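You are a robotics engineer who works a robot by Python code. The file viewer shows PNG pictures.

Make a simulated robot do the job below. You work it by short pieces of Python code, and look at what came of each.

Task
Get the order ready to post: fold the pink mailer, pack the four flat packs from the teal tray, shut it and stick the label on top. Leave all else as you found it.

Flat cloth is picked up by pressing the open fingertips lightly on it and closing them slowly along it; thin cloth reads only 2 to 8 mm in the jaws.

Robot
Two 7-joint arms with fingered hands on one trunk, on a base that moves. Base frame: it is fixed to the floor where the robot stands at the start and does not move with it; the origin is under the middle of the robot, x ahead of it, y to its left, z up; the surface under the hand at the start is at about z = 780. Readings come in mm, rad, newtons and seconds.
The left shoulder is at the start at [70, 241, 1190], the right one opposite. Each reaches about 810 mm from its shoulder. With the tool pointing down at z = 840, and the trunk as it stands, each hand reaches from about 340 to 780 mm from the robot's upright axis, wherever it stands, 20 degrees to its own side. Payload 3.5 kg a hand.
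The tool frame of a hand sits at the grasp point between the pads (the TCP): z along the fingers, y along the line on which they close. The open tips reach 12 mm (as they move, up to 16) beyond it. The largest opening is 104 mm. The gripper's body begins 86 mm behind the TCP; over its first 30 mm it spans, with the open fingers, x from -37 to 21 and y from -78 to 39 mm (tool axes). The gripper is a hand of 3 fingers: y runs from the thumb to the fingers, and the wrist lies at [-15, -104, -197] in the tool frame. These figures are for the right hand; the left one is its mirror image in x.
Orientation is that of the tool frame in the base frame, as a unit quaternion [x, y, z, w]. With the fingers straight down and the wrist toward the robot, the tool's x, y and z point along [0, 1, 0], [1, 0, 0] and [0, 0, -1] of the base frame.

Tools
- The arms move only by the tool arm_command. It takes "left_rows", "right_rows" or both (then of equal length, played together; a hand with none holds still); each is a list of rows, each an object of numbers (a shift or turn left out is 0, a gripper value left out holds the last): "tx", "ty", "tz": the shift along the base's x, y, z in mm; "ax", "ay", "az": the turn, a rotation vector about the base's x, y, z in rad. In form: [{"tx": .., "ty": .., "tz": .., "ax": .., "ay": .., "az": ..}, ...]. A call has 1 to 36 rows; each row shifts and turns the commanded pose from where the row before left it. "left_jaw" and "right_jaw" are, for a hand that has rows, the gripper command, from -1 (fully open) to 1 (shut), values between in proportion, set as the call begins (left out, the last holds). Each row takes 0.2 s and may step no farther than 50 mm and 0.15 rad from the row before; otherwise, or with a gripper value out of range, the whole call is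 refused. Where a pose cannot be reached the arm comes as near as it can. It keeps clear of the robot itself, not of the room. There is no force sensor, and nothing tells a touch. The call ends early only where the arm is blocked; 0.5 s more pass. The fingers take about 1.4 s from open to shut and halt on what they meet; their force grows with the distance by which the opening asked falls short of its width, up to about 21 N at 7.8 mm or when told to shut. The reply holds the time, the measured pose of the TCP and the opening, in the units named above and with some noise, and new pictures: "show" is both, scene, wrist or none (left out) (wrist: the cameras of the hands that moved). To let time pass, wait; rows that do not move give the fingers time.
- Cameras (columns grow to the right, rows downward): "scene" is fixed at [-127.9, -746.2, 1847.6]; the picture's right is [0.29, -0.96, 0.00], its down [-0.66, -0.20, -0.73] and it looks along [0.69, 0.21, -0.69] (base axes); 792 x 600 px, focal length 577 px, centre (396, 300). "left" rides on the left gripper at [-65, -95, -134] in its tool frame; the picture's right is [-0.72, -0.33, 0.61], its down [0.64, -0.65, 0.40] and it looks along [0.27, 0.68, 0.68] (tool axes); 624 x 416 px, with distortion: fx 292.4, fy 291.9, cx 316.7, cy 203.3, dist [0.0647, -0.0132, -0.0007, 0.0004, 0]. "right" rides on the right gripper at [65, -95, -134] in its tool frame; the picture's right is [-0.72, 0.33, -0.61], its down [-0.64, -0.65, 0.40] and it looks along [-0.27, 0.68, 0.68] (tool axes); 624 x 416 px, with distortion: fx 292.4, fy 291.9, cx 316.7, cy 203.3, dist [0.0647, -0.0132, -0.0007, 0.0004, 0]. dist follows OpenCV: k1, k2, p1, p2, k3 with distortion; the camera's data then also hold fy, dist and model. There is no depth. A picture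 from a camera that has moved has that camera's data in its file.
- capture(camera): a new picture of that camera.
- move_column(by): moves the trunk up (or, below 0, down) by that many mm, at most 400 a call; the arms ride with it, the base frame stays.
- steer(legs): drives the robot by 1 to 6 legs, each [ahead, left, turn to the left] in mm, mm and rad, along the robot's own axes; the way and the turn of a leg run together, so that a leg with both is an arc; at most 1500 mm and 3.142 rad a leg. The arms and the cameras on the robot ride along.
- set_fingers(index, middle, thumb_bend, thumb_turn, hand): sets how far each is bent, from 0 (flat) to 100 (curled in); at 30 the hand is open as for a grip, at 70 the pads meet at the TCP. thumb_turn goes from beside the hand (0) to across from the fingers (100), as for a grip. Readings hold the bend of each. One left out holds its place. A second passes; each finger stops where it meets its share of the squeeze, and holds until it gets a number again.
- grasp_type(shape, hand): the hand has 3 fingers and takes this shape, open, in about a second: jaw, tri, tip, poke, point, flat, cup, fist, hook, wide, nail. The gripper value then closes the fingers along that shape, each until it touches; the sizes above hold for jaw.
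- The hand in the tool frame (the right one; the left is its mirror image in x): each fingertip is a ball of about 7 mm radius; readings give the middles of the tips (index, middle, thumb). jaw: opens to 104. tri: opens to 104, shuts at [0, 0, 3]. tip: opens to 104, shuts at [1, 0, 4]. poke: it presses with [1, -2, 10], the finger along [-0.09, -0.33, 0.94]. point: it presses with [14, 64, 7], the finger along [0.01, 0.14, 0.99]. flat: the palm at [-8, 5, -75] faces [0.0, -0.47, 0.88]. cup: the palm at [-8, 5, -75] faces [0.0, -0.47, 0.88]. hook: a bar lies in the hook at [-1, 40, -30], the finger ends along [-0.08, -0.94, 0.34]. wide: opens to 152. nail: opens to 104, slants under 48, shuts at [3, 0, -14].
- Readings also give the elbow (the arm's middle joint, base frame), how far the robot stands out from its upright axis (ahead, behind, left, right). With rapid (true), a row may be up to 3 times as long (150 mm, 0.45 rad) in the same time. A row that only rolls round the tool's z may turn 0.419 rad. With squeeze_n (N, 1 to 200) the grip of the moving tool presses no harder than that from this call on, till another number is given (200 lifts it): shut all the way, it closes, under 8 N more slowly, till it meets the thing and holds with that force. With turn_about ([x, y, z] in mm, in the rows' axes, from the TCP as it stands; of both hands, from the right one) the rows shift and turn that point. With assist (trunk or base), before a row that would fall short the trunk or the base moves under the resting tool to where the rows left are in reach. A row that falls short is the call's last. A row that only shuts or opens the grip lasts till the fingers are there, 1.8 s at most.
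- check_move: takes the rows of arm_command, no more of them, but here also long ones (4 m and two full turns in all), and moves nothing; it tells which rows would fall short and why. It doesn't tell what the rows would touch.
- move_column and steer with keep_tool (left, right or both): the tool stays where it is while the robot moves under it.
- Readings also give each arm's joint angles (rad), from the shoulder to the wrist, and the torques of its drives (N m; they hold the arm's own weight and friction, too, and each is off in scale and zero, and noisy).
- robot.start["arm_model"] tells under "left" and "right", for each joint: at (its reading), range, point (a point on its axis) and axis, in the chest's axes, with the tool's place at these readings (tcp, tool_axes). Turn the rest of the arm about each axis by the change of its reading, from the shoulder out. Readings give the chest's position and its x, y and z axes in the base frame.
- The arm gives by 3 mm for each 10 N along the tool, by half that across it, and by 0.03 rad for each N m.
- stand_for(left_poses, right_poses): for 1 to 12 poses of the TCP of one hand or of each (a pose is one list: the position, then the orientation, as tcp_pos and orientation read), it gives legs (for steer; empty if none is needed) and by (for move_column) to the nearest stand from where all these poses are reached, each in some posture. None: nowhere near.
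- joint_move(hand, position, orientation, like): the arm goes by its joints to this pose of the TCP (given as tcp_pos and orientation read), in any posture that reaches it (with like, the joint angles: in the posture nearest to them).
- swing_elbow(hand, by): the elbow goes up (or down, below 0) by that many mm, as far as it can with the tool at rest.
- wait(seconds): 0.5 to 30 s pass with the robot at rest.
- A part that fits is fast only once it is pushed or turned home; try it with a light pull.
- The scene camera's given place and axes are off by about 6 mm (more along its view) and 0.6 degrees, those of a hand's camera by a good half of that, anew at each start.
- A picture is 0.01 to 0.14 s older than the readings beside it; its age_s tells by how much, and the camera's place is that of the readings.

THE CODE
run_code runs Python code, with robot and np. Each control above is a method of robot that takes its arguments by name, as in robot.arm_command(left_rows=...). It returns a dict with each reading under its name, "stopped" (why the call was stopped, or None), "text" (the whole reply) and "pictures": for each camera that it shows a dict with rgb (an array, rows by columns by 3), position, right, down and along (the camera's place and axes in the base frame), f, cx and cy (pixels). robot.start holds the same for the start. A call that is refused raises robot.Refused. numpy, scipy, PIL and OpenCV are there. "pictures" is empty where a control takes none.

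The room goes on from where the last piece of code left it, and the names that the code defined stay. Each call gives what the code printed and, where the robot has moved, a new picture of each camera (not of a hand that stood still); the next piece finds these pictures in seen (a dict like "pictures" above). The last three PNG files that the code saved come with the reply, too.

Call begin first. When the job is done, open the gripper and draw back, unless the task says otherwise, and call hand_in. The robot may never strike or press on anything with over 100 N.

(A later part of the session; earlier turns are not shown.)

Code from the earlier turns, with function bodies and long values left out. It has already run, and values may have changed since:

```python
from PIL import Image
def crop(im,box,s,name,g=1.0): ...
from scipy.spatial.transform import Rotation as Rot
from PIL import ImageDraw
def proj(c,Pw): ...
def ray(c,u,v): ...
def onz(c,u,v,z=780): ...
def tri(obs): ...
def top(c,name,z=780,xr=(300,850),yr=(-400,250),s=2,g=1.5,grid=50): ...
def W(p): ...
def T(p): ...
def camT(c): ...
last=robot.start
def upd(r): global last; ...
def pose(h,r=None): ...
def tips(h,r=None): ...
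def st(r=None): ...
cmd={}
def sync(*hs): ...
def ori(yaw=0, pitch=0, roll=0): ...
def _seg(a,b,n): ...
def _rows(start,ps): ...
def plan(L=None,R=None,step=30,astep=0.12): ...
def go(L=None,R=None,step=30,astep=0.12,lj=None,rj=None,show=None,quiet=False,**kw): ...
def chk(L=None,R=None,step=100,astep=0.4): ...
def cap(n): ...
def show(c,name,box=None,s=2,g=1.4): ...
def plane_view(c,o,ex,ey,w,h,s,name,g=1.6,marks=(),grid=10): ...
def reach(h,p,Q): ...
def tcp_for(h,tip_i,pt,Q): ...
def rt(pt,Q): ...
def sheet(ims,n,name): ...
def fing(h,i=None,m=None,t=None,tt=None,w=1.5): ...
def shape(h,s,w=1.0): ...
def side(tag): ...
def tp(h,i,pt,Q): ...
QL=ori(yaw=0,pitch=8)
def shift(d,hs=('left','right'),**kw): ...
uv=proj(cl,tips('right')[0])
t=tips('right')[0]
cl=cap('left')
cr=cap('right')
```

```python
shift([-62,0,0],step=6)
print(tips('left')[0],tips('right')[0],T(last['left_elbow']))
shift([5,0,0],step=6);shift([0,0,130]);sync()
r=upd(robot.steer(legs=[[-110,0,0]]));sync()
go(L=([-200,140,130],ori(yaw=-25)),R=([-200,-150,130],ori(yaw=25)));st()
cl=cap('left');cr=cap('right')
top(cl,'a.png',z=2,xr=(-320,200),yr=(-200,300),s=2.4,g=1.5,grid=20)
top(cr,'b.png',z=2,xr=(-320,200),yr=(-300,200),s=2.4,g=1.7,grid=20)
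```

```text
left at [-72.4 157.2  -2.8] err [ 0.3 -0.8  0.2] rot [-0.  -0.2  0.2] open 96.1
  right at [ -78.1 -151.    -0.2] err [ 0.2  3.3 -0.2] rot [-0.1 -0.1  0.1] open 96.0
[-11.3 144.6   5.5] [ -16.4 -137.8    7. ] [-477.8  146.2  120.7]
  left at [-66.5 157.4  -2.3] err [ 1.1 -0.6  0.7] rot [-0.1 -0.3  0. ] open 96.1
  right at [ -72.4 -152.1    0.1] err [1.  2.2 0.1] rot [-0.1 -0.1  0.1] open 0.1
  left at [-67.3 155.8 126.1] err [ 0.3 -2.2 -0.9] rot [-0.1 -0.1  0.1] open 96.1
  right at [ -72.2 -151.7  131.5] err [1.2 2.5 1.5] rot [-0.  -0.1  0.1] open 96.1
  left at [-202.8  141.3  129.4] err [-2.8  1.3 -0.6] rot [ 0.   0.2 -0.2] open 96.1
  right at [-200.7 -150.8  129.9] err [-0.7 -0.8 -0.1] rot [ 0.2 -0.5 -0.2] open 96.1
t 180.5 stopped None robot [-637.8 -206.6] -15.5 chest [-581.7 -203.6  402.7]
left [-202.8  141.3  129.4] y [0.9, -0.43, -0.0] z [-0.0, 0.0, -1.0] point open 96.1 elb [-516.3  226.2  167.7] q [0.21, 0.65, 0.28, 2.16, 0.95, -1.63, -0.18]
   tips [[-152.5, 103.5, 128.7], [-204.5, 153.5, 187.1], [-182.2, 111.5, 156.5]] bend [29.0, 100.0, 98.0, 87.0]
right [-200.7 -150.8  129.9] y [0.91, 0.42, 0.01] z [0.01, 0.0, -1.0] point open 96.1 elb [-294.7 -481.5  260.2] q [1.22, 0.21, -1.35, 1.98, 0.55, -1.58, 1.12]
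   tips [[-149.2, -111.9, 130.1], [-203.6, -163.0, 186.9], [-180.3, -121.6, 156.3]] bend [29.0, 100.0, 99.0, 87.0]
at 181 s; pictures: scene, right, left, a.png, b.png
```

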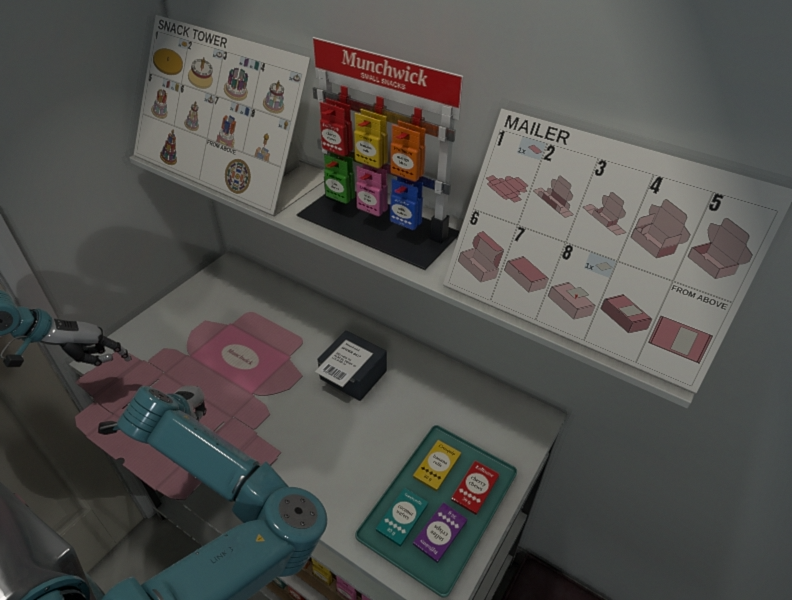

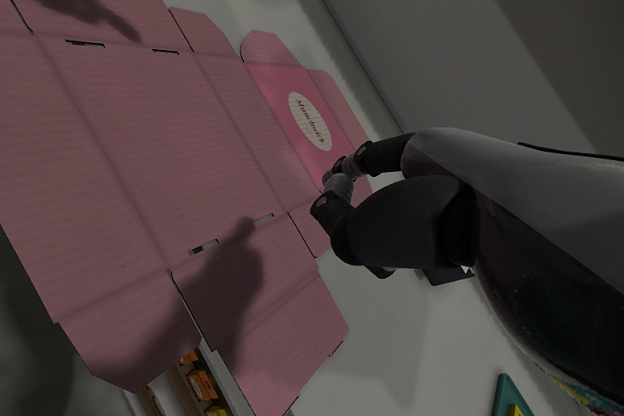

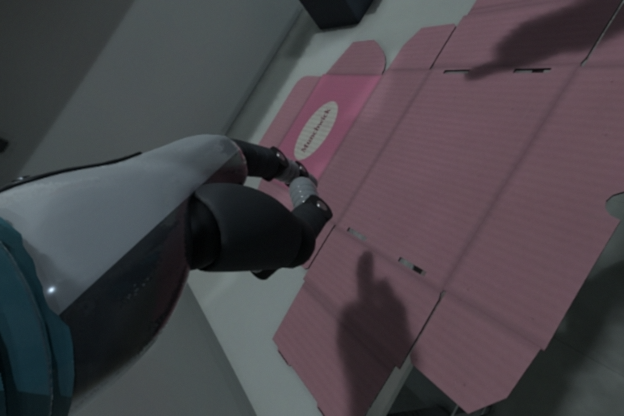

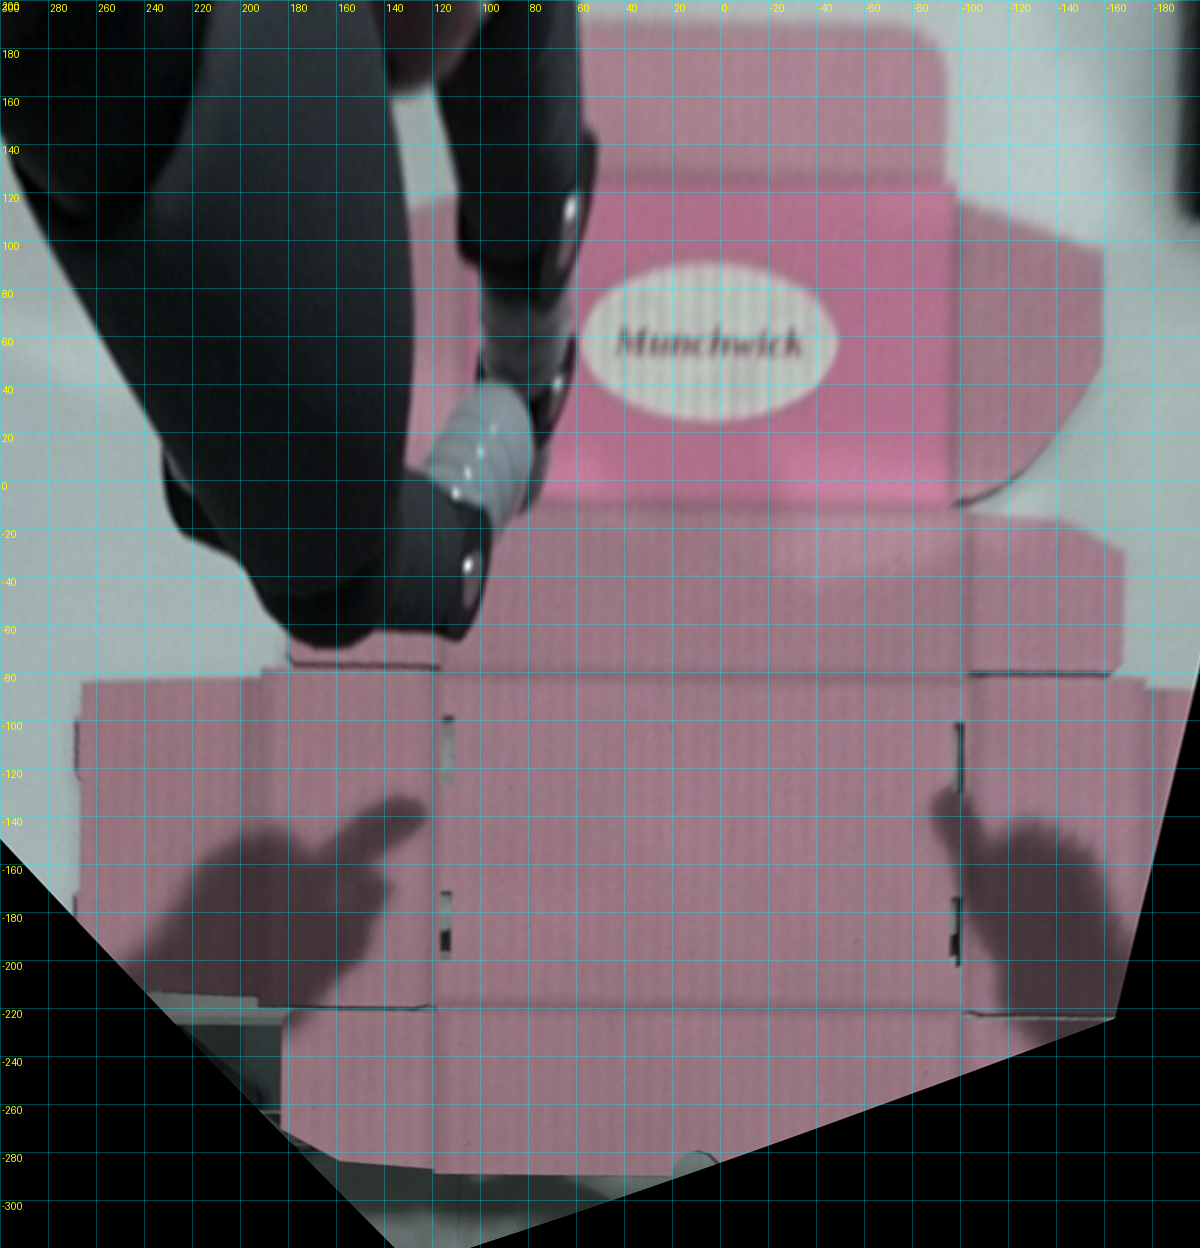

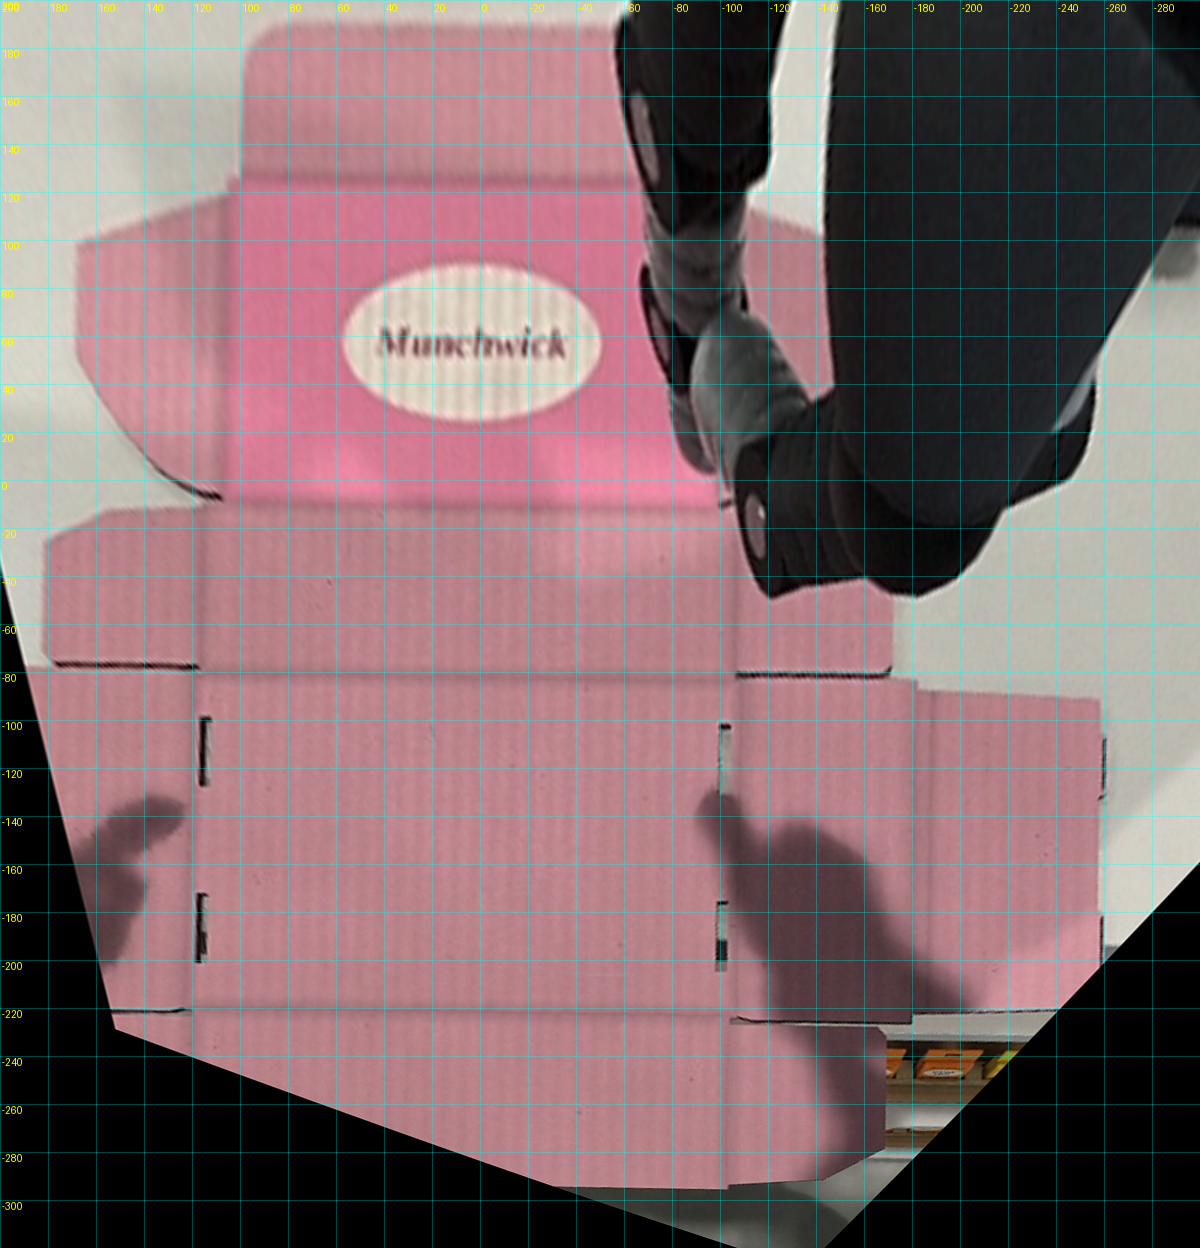

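```python
def Hm(R=None,t=(0,0,0)):
    M=np.eye(4);M[:3,3]=t
    if R is not None:M[:3,:3]=R.as_matrix()
    return M
def rx(a):return Rot.from_euler('x',a,degrees=True)
def ry(a):return Rot.from_euler('y',a,degrees=True)
def rz(a):return Rot.from_euler('z',a,degrees=True)
ST=dict(u=-151.5,v=8,yaw=-0.6,z=1.5,front=0,back=0,lid=0,tuck=0,efl=0,efr=0,ebl=0,ebr=0,fl=0,fr=0,sl=0,sr=0,pl=0,pr=0,il=0,ir=0)
def frames(S):
    B=Hm(rz(S['yaw']),(S['u'],S['v'],S['z']));F={'base':B}
    F['front']=B@Hm(ry(S['front']),(-69.5,0,0)); F['back']=B@Hm(ry(-S['back']),(69.5,0,0))
    F['lid']=F['back']@Hm(ry(-S['lid']),(71,0,0)); F['tuck']=F['lid']@Hm(ry(-S['tuck']),(135,0,0))
    for s,k in((1,'l'),(-1,'r')):
        F['ef'+k]=F['front']@Hm(rx(s*S['ef'+k]),(0,s*111.5,0));F['eb'+k]=F['back']@Hm(rx(s*S['eb'+k]),(0,s*111.5,0))
        F['f'+k]=F['lid']@Hm(rx(s*S['f'+k]),(0,s*102,0))
        F['s'+k]=B@Hm(rx(s*S['s'+k]),(0,s*113,0));F['p'+k]=F['s'+k]@Hm(rx(s*S['p'+k]),(0,s*72,0));F['i'+k]=F['p'+k]@Hm(rx(s*S['i'+k]),(0,s*7.5,0))
    return F
POLY={'base':[(-69.5,-113),(69.5,-113),(69.5,113),(-69.5,113)],
 'front':[(0,-111.5),(0,111.5),(-71.5,111.5),(-71.5,11),(-64,8),(-60.5,0),(-64,-8),(-71.5,-11),(-71.5,-111.5)],
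 'back':[(0,-111.5),(71,-111.5),(71,111.5),(0,111.5)],'lid':[(0,-102),(135,-102),(135,102),(0,102)],
 'tuck':[(0,-97),(45,-97),(59,-91),(65,-77),(65,77),(59,91),(45,97),(0,97)]}
for s,k in((1,'l'),(-1,'r')):
    f=lambda L:[(a,s*b) for a,b in L]
    POLY['ef'+k]=f([(-3,0),(-3,60),(-7,65),(-55,65),(-67,39),(-69,0)]);POLY['eb'+k]=f([(3,0),(3,60),(7,65),(55,65),(67,39),(69,0)])
    POLY['f'+k]=f([(2,0),(5,12),(14,27),(35,46),(61,62),(107,62),(128,0)])
    POLY['s'+k]=f([(-71,0),(71,0),(71,72),(-71,72)]);POLY['p'+k]=f([(-67,0),(67,0),(67,7.5),(-67,7.5)])
    POLY['i'+k]=f([(-67,0),(67,0),(64,70),(48,70),(48,72.5),(23,72.5),(23,70),(-23,70),(-23,72.5),(-48,72.5),(-48,70),(-64,70)])
def mp(S,n,p):
    p=list(p)+[0]*(3-len(p));return (frames(S)[n]@np.array(p+[1.]))[:3]
def overlay(c,name,S=None,s=2,g=1.6,box=None,only=None,lines=True):
    S=S or ST;a=np.asarray(c['rgb']);box=box or (0,0,a.shape[1],a.shape[0])
    a=np.clip(a[box[1]:box[3],box[0]:box[2]]*float(g),0,255).astype(np.uint8)
    I=Image.fromarray(a).resize((int(a.shape[1]*s),int(a.shape[0]*s)),Image.BICUBIC);D=ImageDraw.Draw(I,'RGBA');F=frames(S)
    for n,pl in POLY.items():
        if not lines or (only and n not in only):continue
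        pts=np.array([F[n]@np.array([x,y,0,1.]) for x,y in pl+pl[:1]])[:,:3]
        pts=np.concatenate([np.linspace(p,q,8) for p,q in zip(pts[:-1],pts[1:])])
        dep=(pts-c['position'])@c['along'];uv=(proj(c,pts)+0.5-np.array(box[:2]))*s
        for p,q,d1,d2 in zip(uv[:-1],uv[1:],dep[:-1],dep[1:]):
            if min(d1,d2)>40 and max(abs(p).max(),abs(q).max())<3000:D.line([tuple(p),tuple(q)],fill=(0,255,0,150))
    for x in range((box[0]//50+1)*50,box[2],50):D.text(((x+.5-box[0])*s,0),'|%d'%x,fill=(255,255,0))
    for y in range((box[1]//50+1)*50,box[3],50):D.text((0,(y+.5-box[1])*s-5),'-%d'%y,fill=(255,255,0))
    I.save(name)
_go=go
def go(*a,**k):
    r=_go(*a,**k);e=T(r['left_elbow'])
    if e[1]>205: print('  !! left elbow',e)
    if 'short' in r['text'] and not r['stopped']: print('  !!',[l for l in r['text'].split('\n') if 'short' in l])
    return r
r=upd(robot.swing_elbow(hand='left',by=-25));print(T(r['left_elbow']))
upd(robot.steer(legs=[[-60,0,0]],keep_tool='both'))
shape('left','jaw',0);shape('right','flat',2);sync()
QH=ori(yaw=-75)
go(R=([-330,-170,120],ori(yaw=30)))
go(L=([-150,80,80],ori(yaw=-45)));print(T(last['left_elbow']))
go(L=([-147,50,30],QH));sync('left')
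go(L=([-147,50,9],QH),step=7);st()
cl=cap('left');overlay(cl,'a.png');cr=cap('right');overlay(cr,'b.png',g=2)
```

```text
[-499.6  188.4  144.3]
  right at [-331.9 -169.3  118.9] err [-1.9  0.7 -1.1] rot [0.2 0.2 0.1] open 96.1
  left at [-149.7   82.    80.1] err [0.3 2.  0.1] rot [-0.1  0.2  0.2] open 98.1
[-470.6  162.5  166.3]
  left at [-145.6   50.5   27.9] err [ 1.4  0.5 -2.1] rot [ 0.1 -0.1  0.2] open 98.1
  left at [-148.2   51.2   14.2] err [-1.2  1.2  5.2] rot [-0.1 -0.4  0. ] open 98.1
t 192.5 stopped None robot [-689.  -203.4] -15.9 chest [-641.7 -203.1  403.8]
left [-148.2   51.2   14.2] y [0.26, -0.97, 0.0] z [0.01, -0.0, -1.0] jaw open 98.1 elb [-439.5  149.5  181.8] q [0.74, 0.39, -0.17, 1.21, 1.05, -1.56, -1.24]
   tips [[-138.8, -4.0, 10.7], [-122.6, -3.2, 10.3], [-163.1, 107.8, 11.9]] bend [31.0, 30.0, 33.0, 97.0]
right [-332.2 -168.2  119. ] y [0.86, 0.5, -0.0] z [-0.0, 0.0, -1.0] flat open 96.1 elb [-370.3 -500.6  243.2] q [1.14, 0.28, -1.41, 2.24, 0.5, -1.66, 1.18]
   tips [[-254.7, -109.8, 143.9], [-235.4, -124.3, 139.0], [-302.1, -104.5, 165.8]] bend [1.0, 0.0, 70.0, 0.0]
at 192 s; pictures: scene, right, left, a.png, b.png
```

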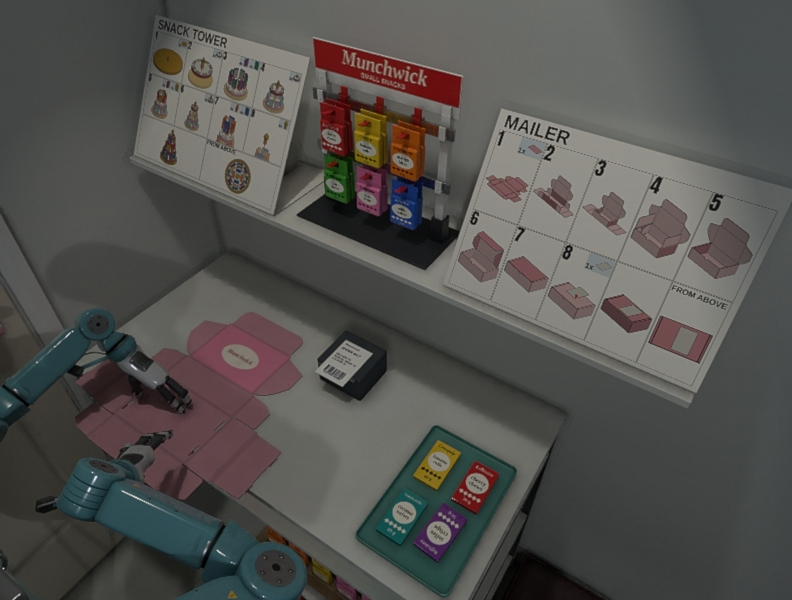

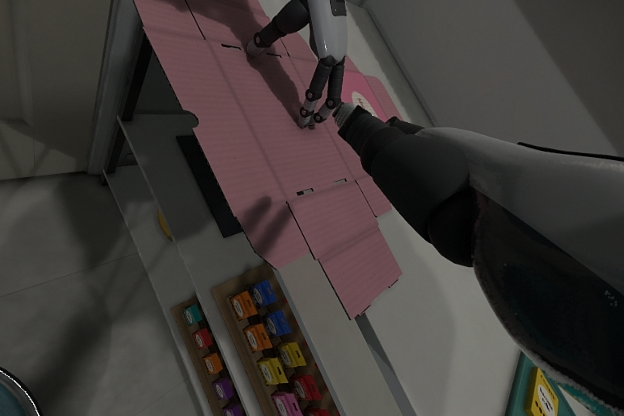

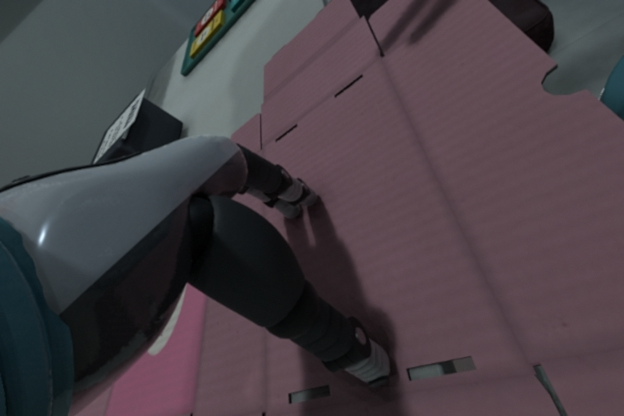

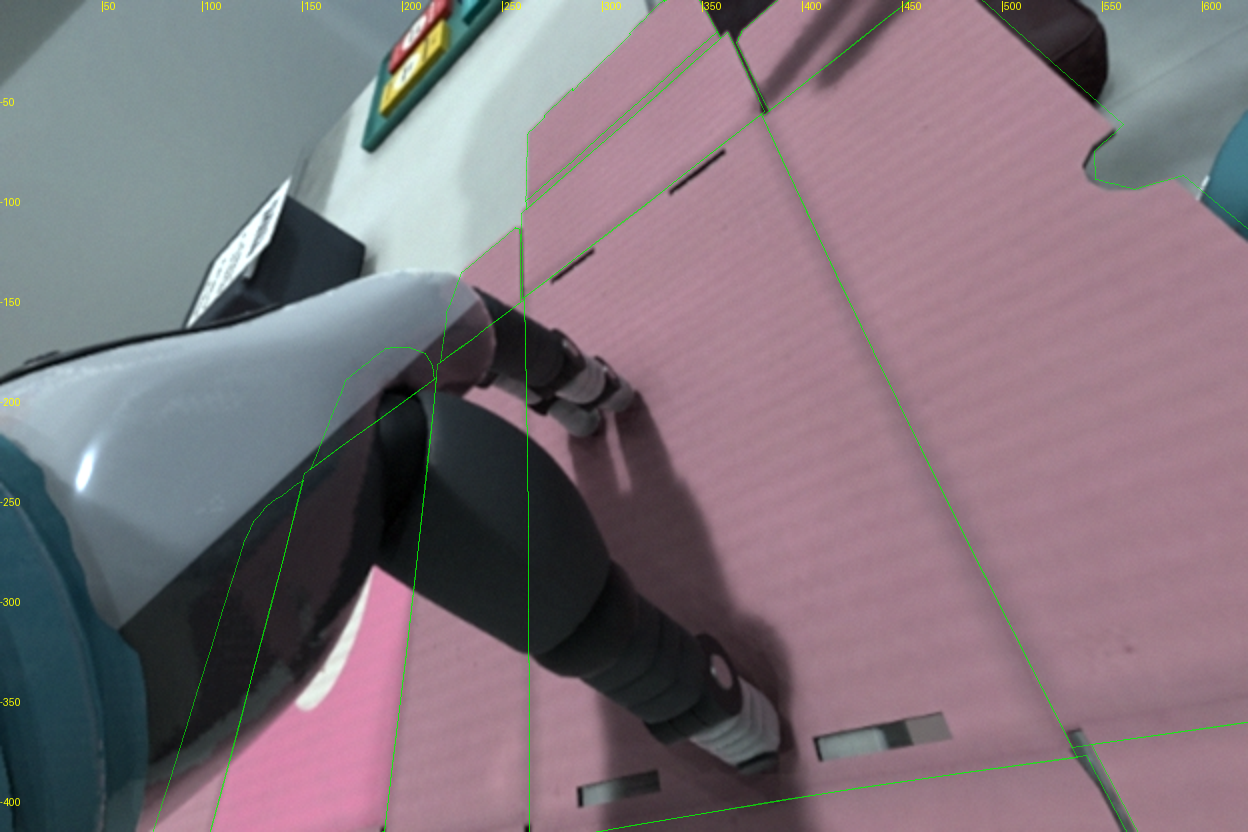

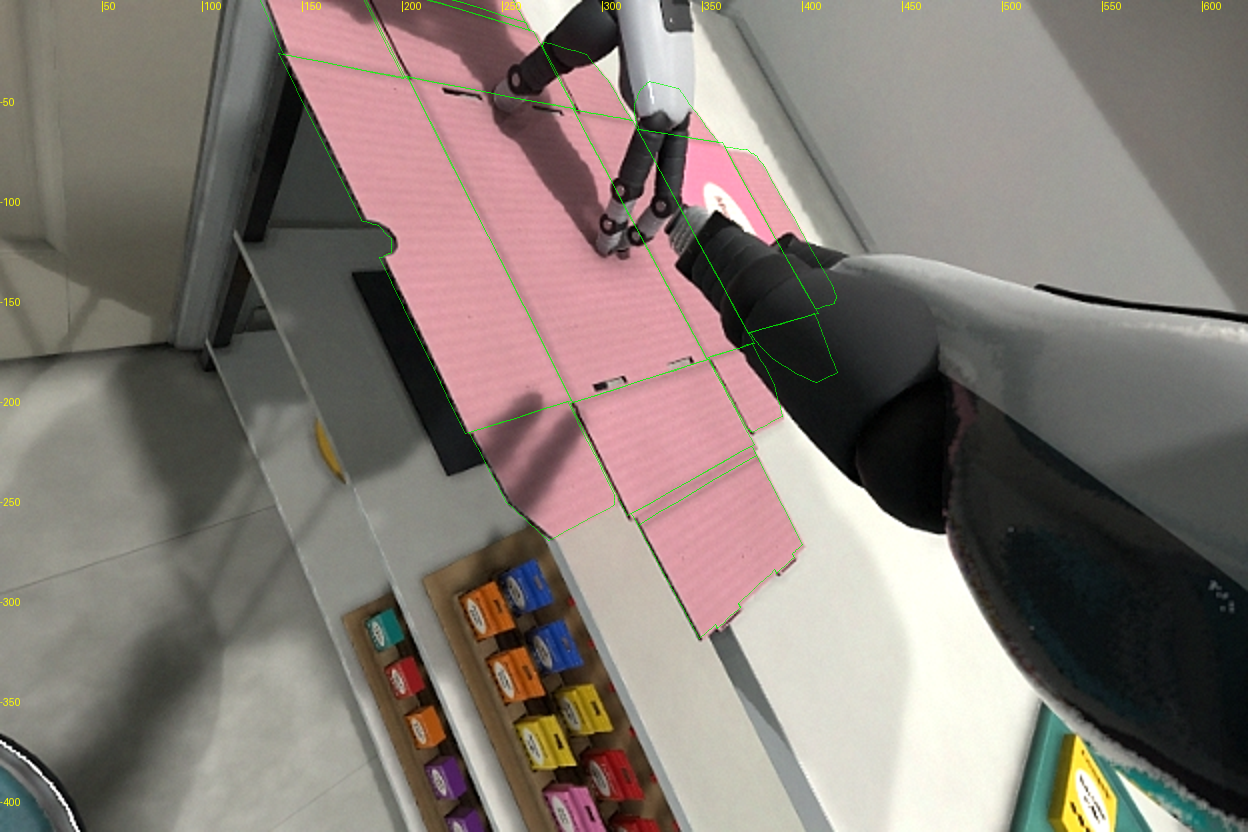

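```python
FT=np.array(last['right_fingertips'][1]);print(FT)
Qp=ori(yaw=30,pitch=10)
def rf(pt,Q): return (np.asarray(pt,float)-Q.apply(FT),Q)
def fw(th,r=55,d=9,b=-35):
    S=dict(ST,front=th);return mp(S,'front',(-r,b,-d))
path=[rf([-320,-27,60],Qp),rf([-320,-27,-22],Qp),rf([-285,-27,-20],Qp)]
chk(R=path)
go(R=path);sync('right')
go(R=[rf(fw(t),Qp) for t in (0,15,30,45,60,75,90)],step=10)
print(tips('right')[1],last['right_joint torques'],T(last['right_elbow']))
overlay(cap('left'),'a.png',dict(ST,front=90));overlay(cap('right'),'b.png',dict(ST,front=90),g=2)
```

```text
[-10.5 105.7 -20.3]
right hand would fall short: row 1, 2, 3, 4 (row 1: the arm would meet the robot's body; short by 26.0 mm and 0.035 rad; another posture of the arm reaches the last pose; with assist the robot looks for a place from which the rows are in reach)
right fingertips at the last pose, as now bent (base frame): [[308.0, -38.0, 763.0], [324.0, -58.0, 759.0], [260.0, -22.0, 778.0]]
  right at [-361.9 -134.    85. ] err [ 15.4 -65.8 143.3] rot [-3.5  5.4 -0.1] open 96.1
  !! ["right hand out of reach, approached as far as the arm can: row 3 (row 3: the arm would meet the robot's body; short by 24.0 mm and 0.017 rad)"]
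  right at [-361.8 -134.3   84.9] err [-39.1 -66.9  66.7] rot [-3.3  5.5 -0. ] open 96.1
  !! ["right hand out of reach, approached as far as the arm can: row 1 (row 1: the arm would meet the robot's body; short by 10.0 mm and 0.0 rad)"]
[-266.3  -91.3  111.8] [8.68, -1.85, 5.12, 3.0, -0.57, 0.33, -0.03] [-379.9 -467.5  220.1]
at 194 s; pictures: scene, right, a.png, b.png
```

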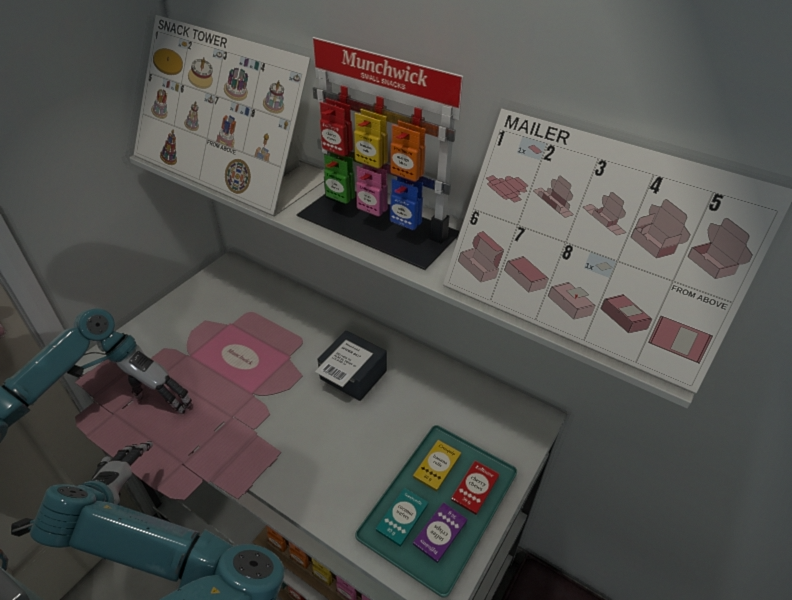

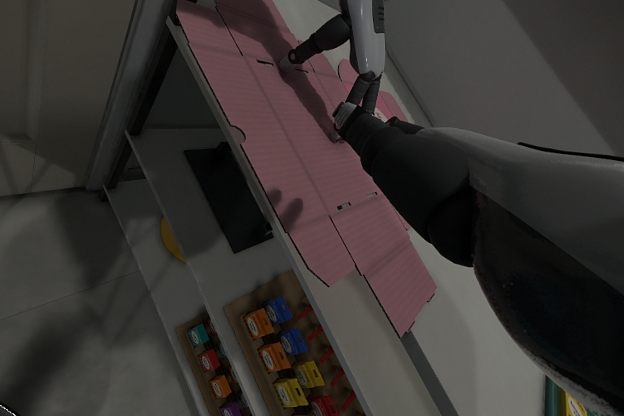

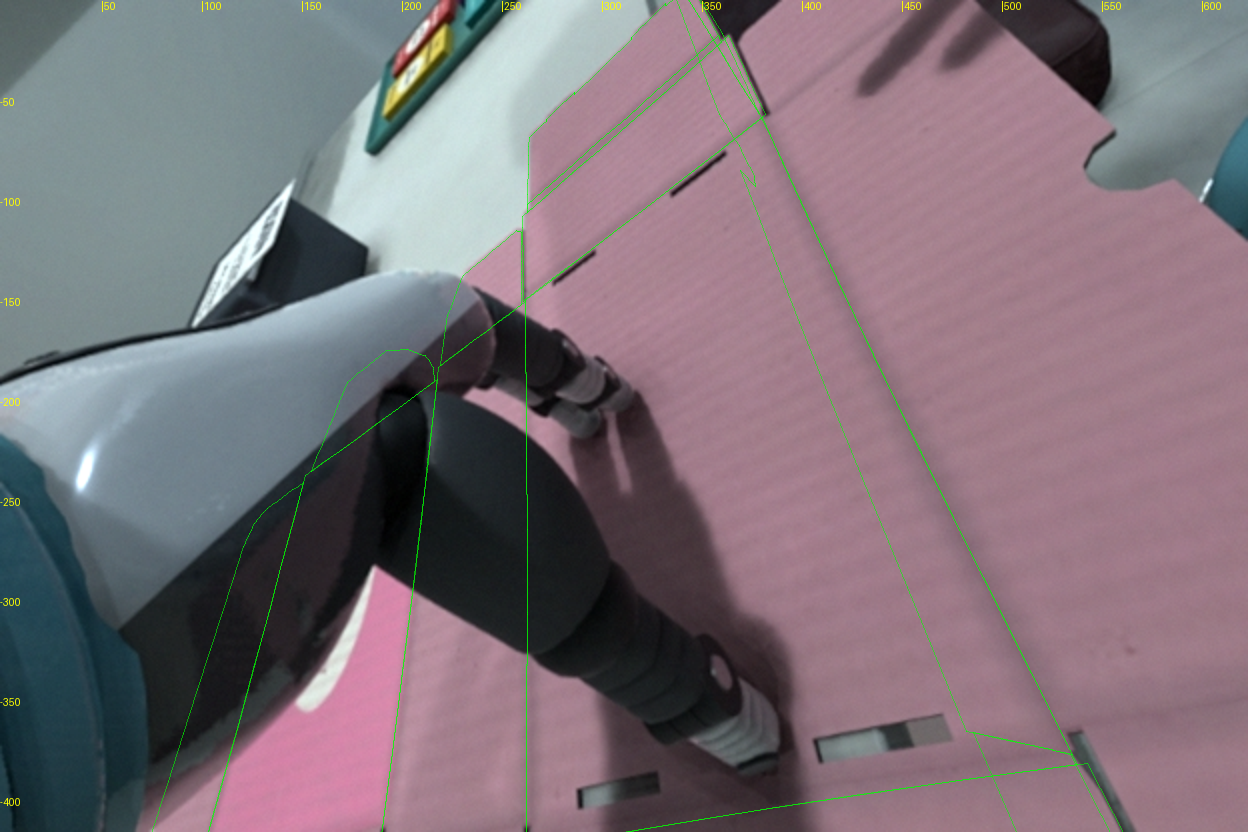

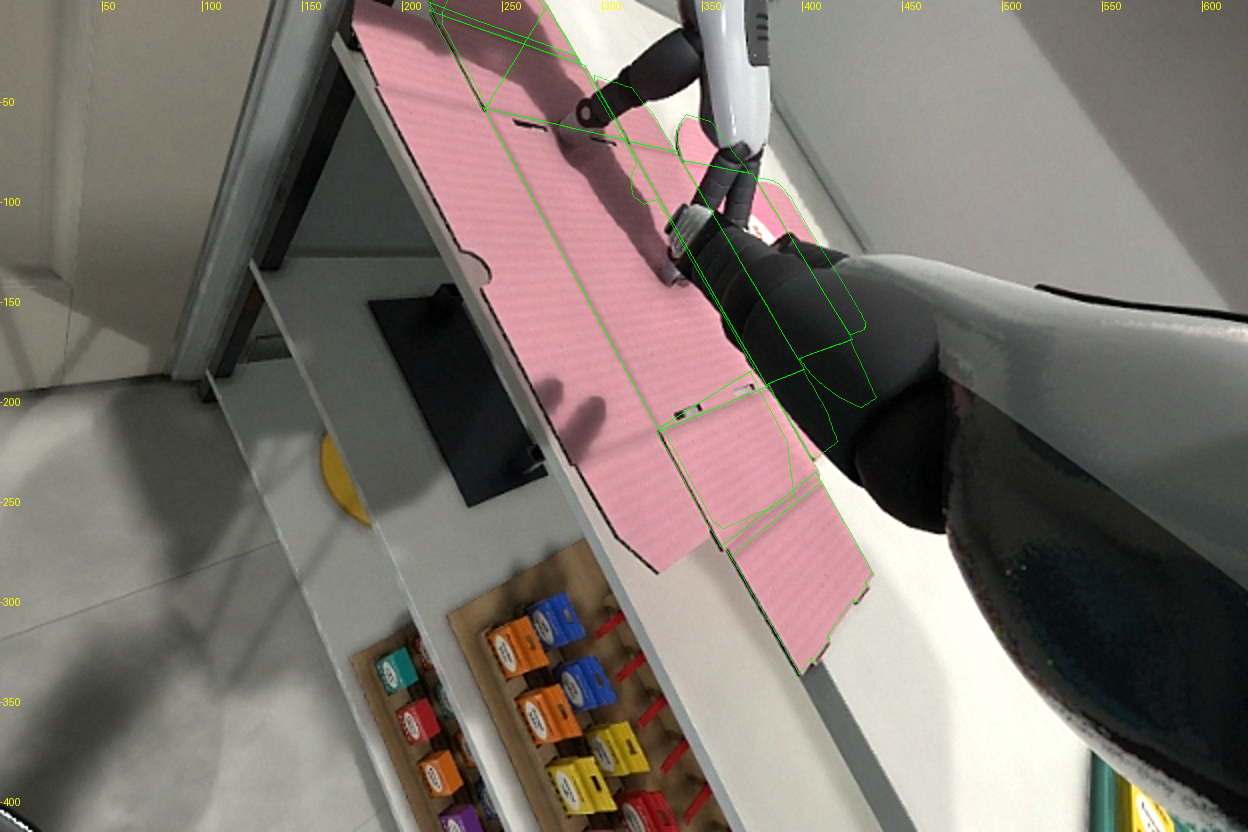

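```python
class Short(Exception):pass
def ok(L=None,R=None,step=60,astep=0.3):
    ps=plan(L,R,step,astep)
    if len(next(iter(ps.values())))>36: ps=plan(L,R,400,1.0)
    r=robot.check_move(**{h+'_rows':_rows(cmd[h],ps[h])[:36] for h in ps})
    bad=[l for l in r['text'].split('\n') if 'short' in l];return bad
def go(L=None,R=None,check=True,**k):
    if check:
        b=ok(L,R)
        if b: raise Short(b)
    r=_go(L,R,**k);e=T(r['left_elbow'])
    if e[1]>205: print('  !! left elbow',e)
    if r['stopped']: raise Short(r['stopped'])
    if 'short' in r['text']:
        sync(*[h for h,w in(('left',L),('right',R)) if w is not None]);raise Short([l for l in r['text'].split('\n') if 'short' in l])
    return r
sync('right')
go(R=([-310,-150,110],ori(yaw=30)));sync('right')
for yaw in (0,15,30,50,70):
  for pitch in (-15,0):
    for v in(-27,-70):
        Q=ori(yaw=yaw,pitch=pitch)
        b=ok(R=[rf([-305,v,40],Q),rf([-305,v,-18],Q),rf([-280,v,-15],Q),rf([-230,v,55],Q)])
        print(yaw,pitch,v,b[0][:130] if b else 'OK')
```

```text
right at [-308.8 -150.1  111.1] err [ 1.2 -0.1  1.1] rot [0.2 0.2 0. ] open 96.1
0 -15 -27 OK
0 -15 -70 OK
0 0 -27 right hand would fall short: row 4, 5, 6 (row 4: the arm would meet the robot's body; short by 21.0 mm and 0.052 rad; another post
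0 0 -70 right hand would fall short: row 2, 3, 4 (row 2: the arm would meet the robot's body; short by 17.0 mm and 0.052 rad; another post
15 -15 -27 OK
15 -15 -70 OK
15 0 -27 right hand would fall short: row 3, 4 (row 3: the arm would meet the robot's body; short by 57.0 mm and 0.105 rad; another posture
15 0 -70 right hand would fall short: row 2, 3, 4 (row 2: the arm would meet the robot's body; short by 14.0 mm and 0.017 rad; another post
30 -15 -27 OK
30 -15 -70 OK
30 0 -27 right hand would fall short: row 3, 4 (row 3: the arm would meet the robot's body; short by 29.0 mm and 0.0 rad; another posture o
30 0 -70 right hand would fall short: row 3, 4 (row 3: the arm would meet the robot's body; short by 39.0 mm and 0.0 rad; another posture o
50 -15 -27 OK
50 -15 -70 OK
50 0 -27 OK
50 0 -70 OK
70 -15 -27 OK
70 -15 -70 OK
70 0 -27 OK
70 0 -70 OK
at 195 s; pictures: scene, right
```

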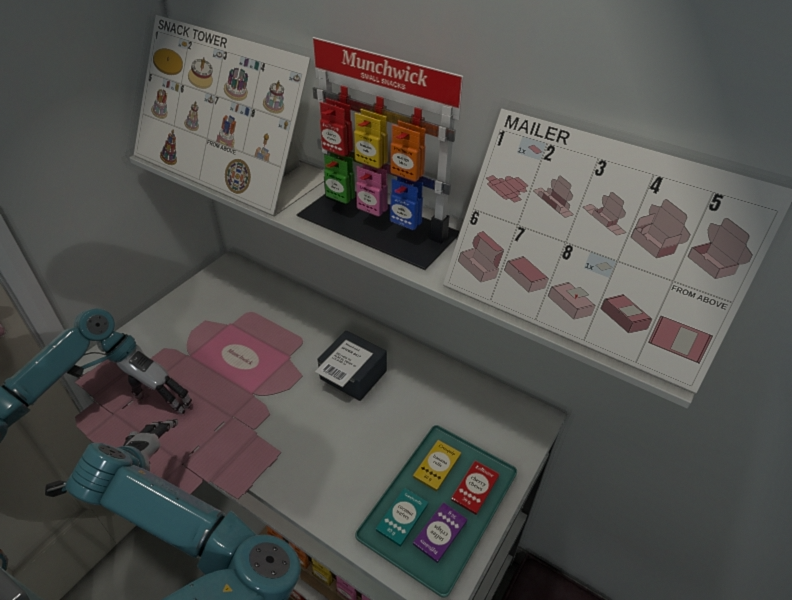

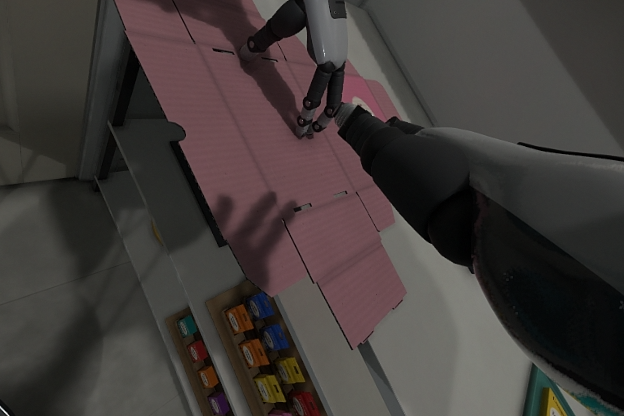

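```python
Qp=ori(yaw=50,pitch=0)
go(R=[rf([-312,-27,60],Qp),rf([-312,-27,-18],Qp)]);sync('right')
go(R=[rf([-283,-27,-18],Qp)]+[rf(fw(t),Qp) for t in (0,15,30,45,60,75,90)],step=10)
print(tips('right')[1],last['right_joint torques'],T(last['right_elbow']))
overlay(cap('left'),'a.png',dict(ST,front=90))
go(R=rf([-300,-27,60],Qp),step=10)
overlay(cap('left'),'b.png',dict(ST,front=60));overlay(cap('right'),'c.png',dict(ST,front=60),g=2)
```

```text
right at [-388.2 -102.1  -38.3] err [-0.2 -0.8  0. ] rot [-0.3 -0.2  0.1] open 96.1
  right at [-306.9 -100.3   33.8] err [-0.6  0.1 -2.4] rot [-0.   0.4  0.5] open 96.1
[-232.7  -26.2   51. ] [13.04, -2.23, 8.09, 2.02, -1.56, 0.64, 0.14] [-365.4 -470.4  238.4]
  right at [-374.3 -100.6   38.8] err [ 1.7  0.6 -0.9] rot [ 0.2  0.1 -0. ] open 96.1
at 204 s; pictures: scene, right, a.png, b.png, c.png
```

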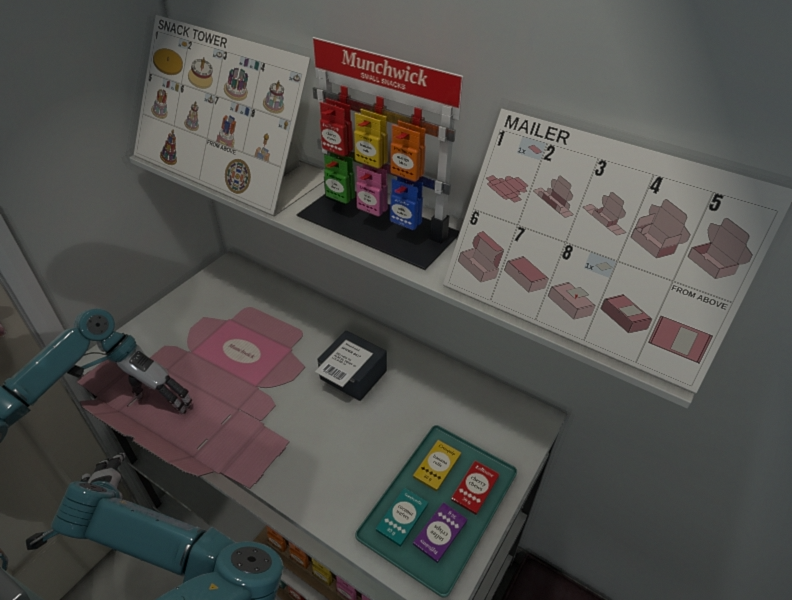

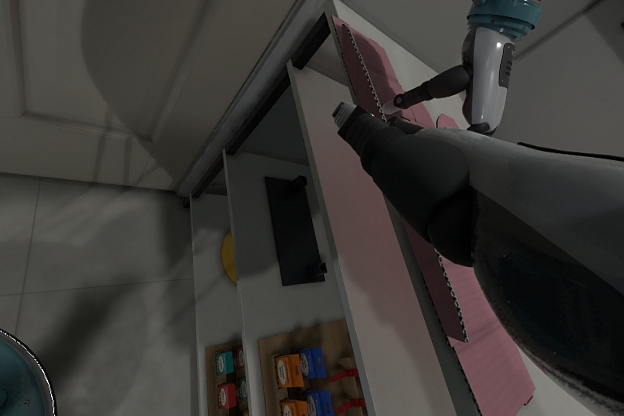

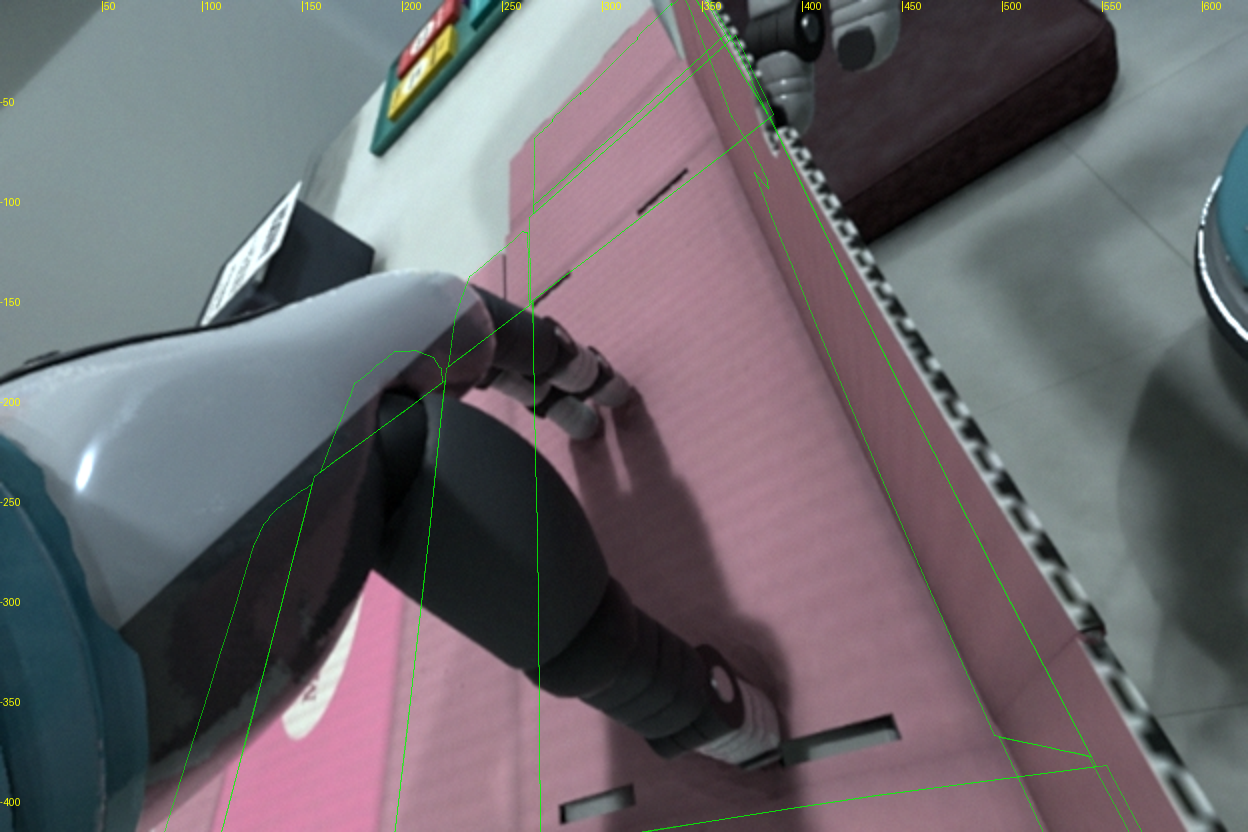

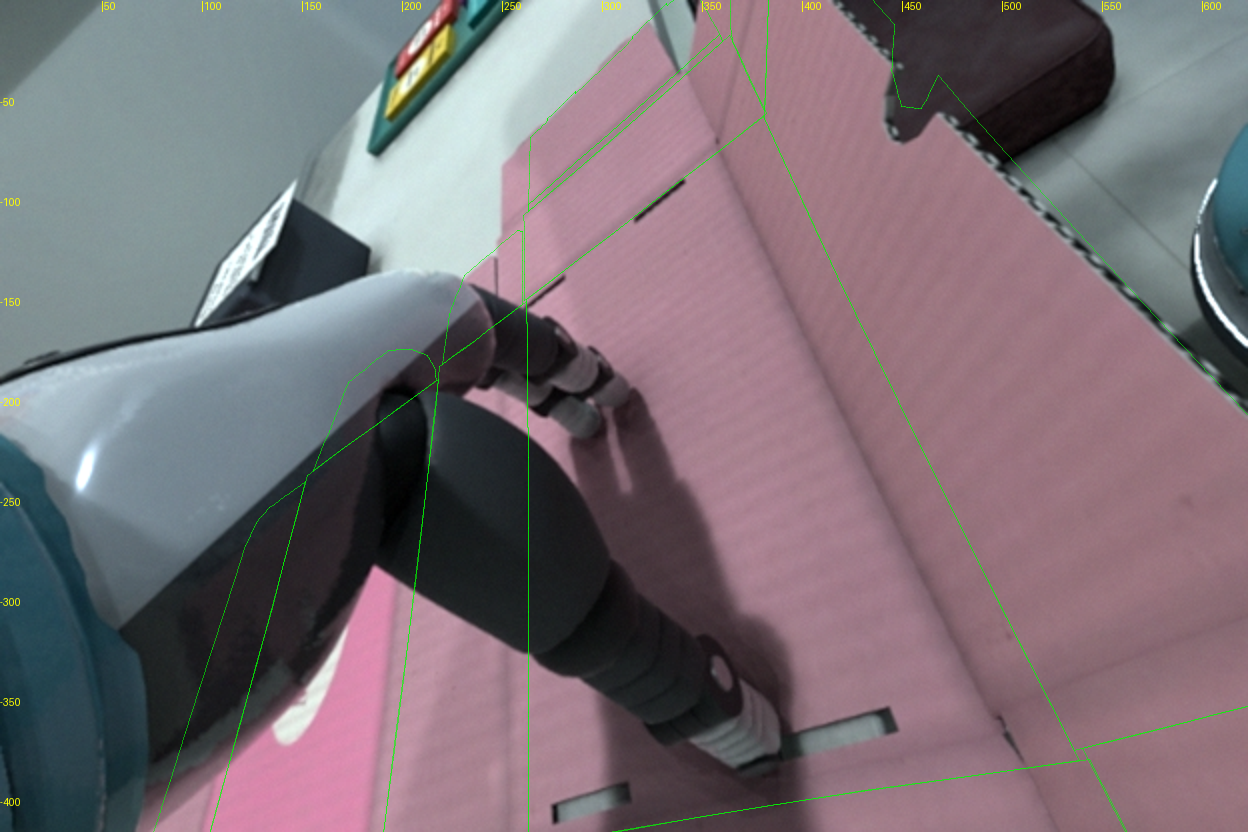

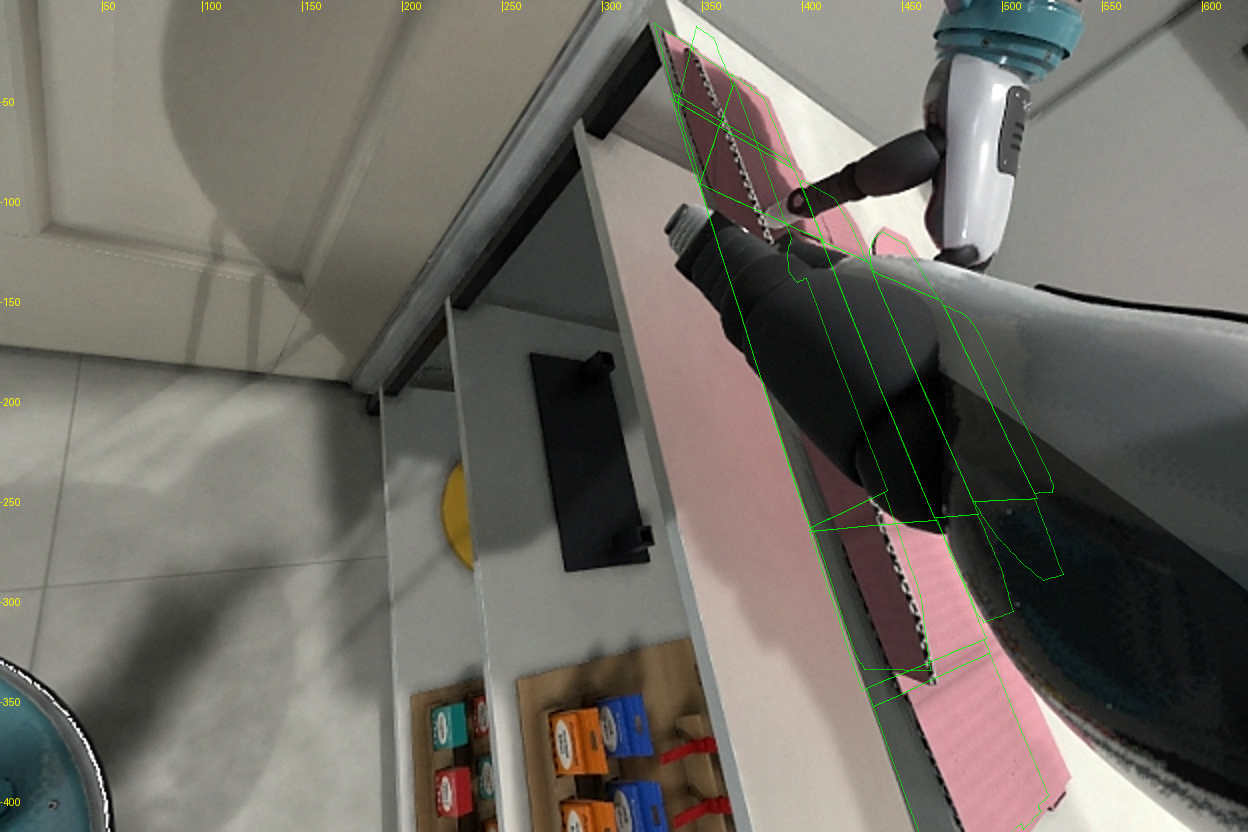

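```python
from scipy.optimize import least_squares
def fit(obs,free,S=None,apply=True):
    S=dict(S or ST)
    def res(x):
        s=dict(S,**dict(zip(free,x)));F=frames(s);o=[]
        for c,n,p,uv in obs:
            p=list(p)+[0]*(3-len(p));o+=list(proj(c,(F[n]@np.array(p+[1.]))[:3])-np.array(uv))
        return np.array(o)
    r=least_squares(res,[S[k] for k in free],loss='soft_l1',f_scale=2)
    out=dict(zip(free,np.round(r.x,1).tolist()));print(out,'res',r.fun.round(1))
    if apply: ST.update(out)
    return out
cl=cap('left');h=lambda x,y:(x/2-.5,y/2-.5)
ST['front']=50
fit([(cl,'base',(-69.5,-113),h(717,143)),(cl,'base',(-69.5,113),h(1001,718)),(cl,'front',(-71.5,11),h(940,116)),(cl,'front',(-71.5,-11),h(900,68)),(cl,'ir',(64,-70),h(503,165)),(cl,'ir',(-64,-70),h(650,20))],['u','v','yaw','front'])
overlay(cl,'a.png');st()
```

```text
{'u': -135.5, 'v': 5.2, 'yaw': 2.2, 'front': 43.2} res [-0.8  0.6 -2.2  6.6  1.3 -6.3 -1.1 -4.7 -0.9  0.4 -0.9 -0.6]
t 203.7 stopped None robot [-688.9 -203.4] -15.9 chest [-640.2 -202.6  403.3]
left [-147.4   49.6   13.4] y [0.26, -0.97, 0.01] z [0.01, -0.01, -1.0] jaw open 101.2 elb [-439.7  148.4  184.5] q [0.73, 0.39, -0.17, 1.21, 1.06, -1.55, -1.24]
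   tips [[-138.1, -7.8, 11.3], [-121.0, -4.9, 10.5], [-162.3, 106.3, 10.5]] bend [32.0, 30.0, 33.0, 97.0]
right [-374.3 -100.6   38.8] y [0.64, 0.77, 0.0] z [-0.0, 0.0, -1.0] flat open 96.1 elb [-378.  -465.6  220.6] q [1.09, 0.17, -1.64, 2.02, 0.4, -1.31, 1.01]
   tips [[-321.3, -19.4, 64.1], [-297.7, -26.7, 58.5], [-367.8, -30.5, 85.8]] bend [1.0, 0.0, 70.0, 0.0]
at 204 s; pictures: a.png
```

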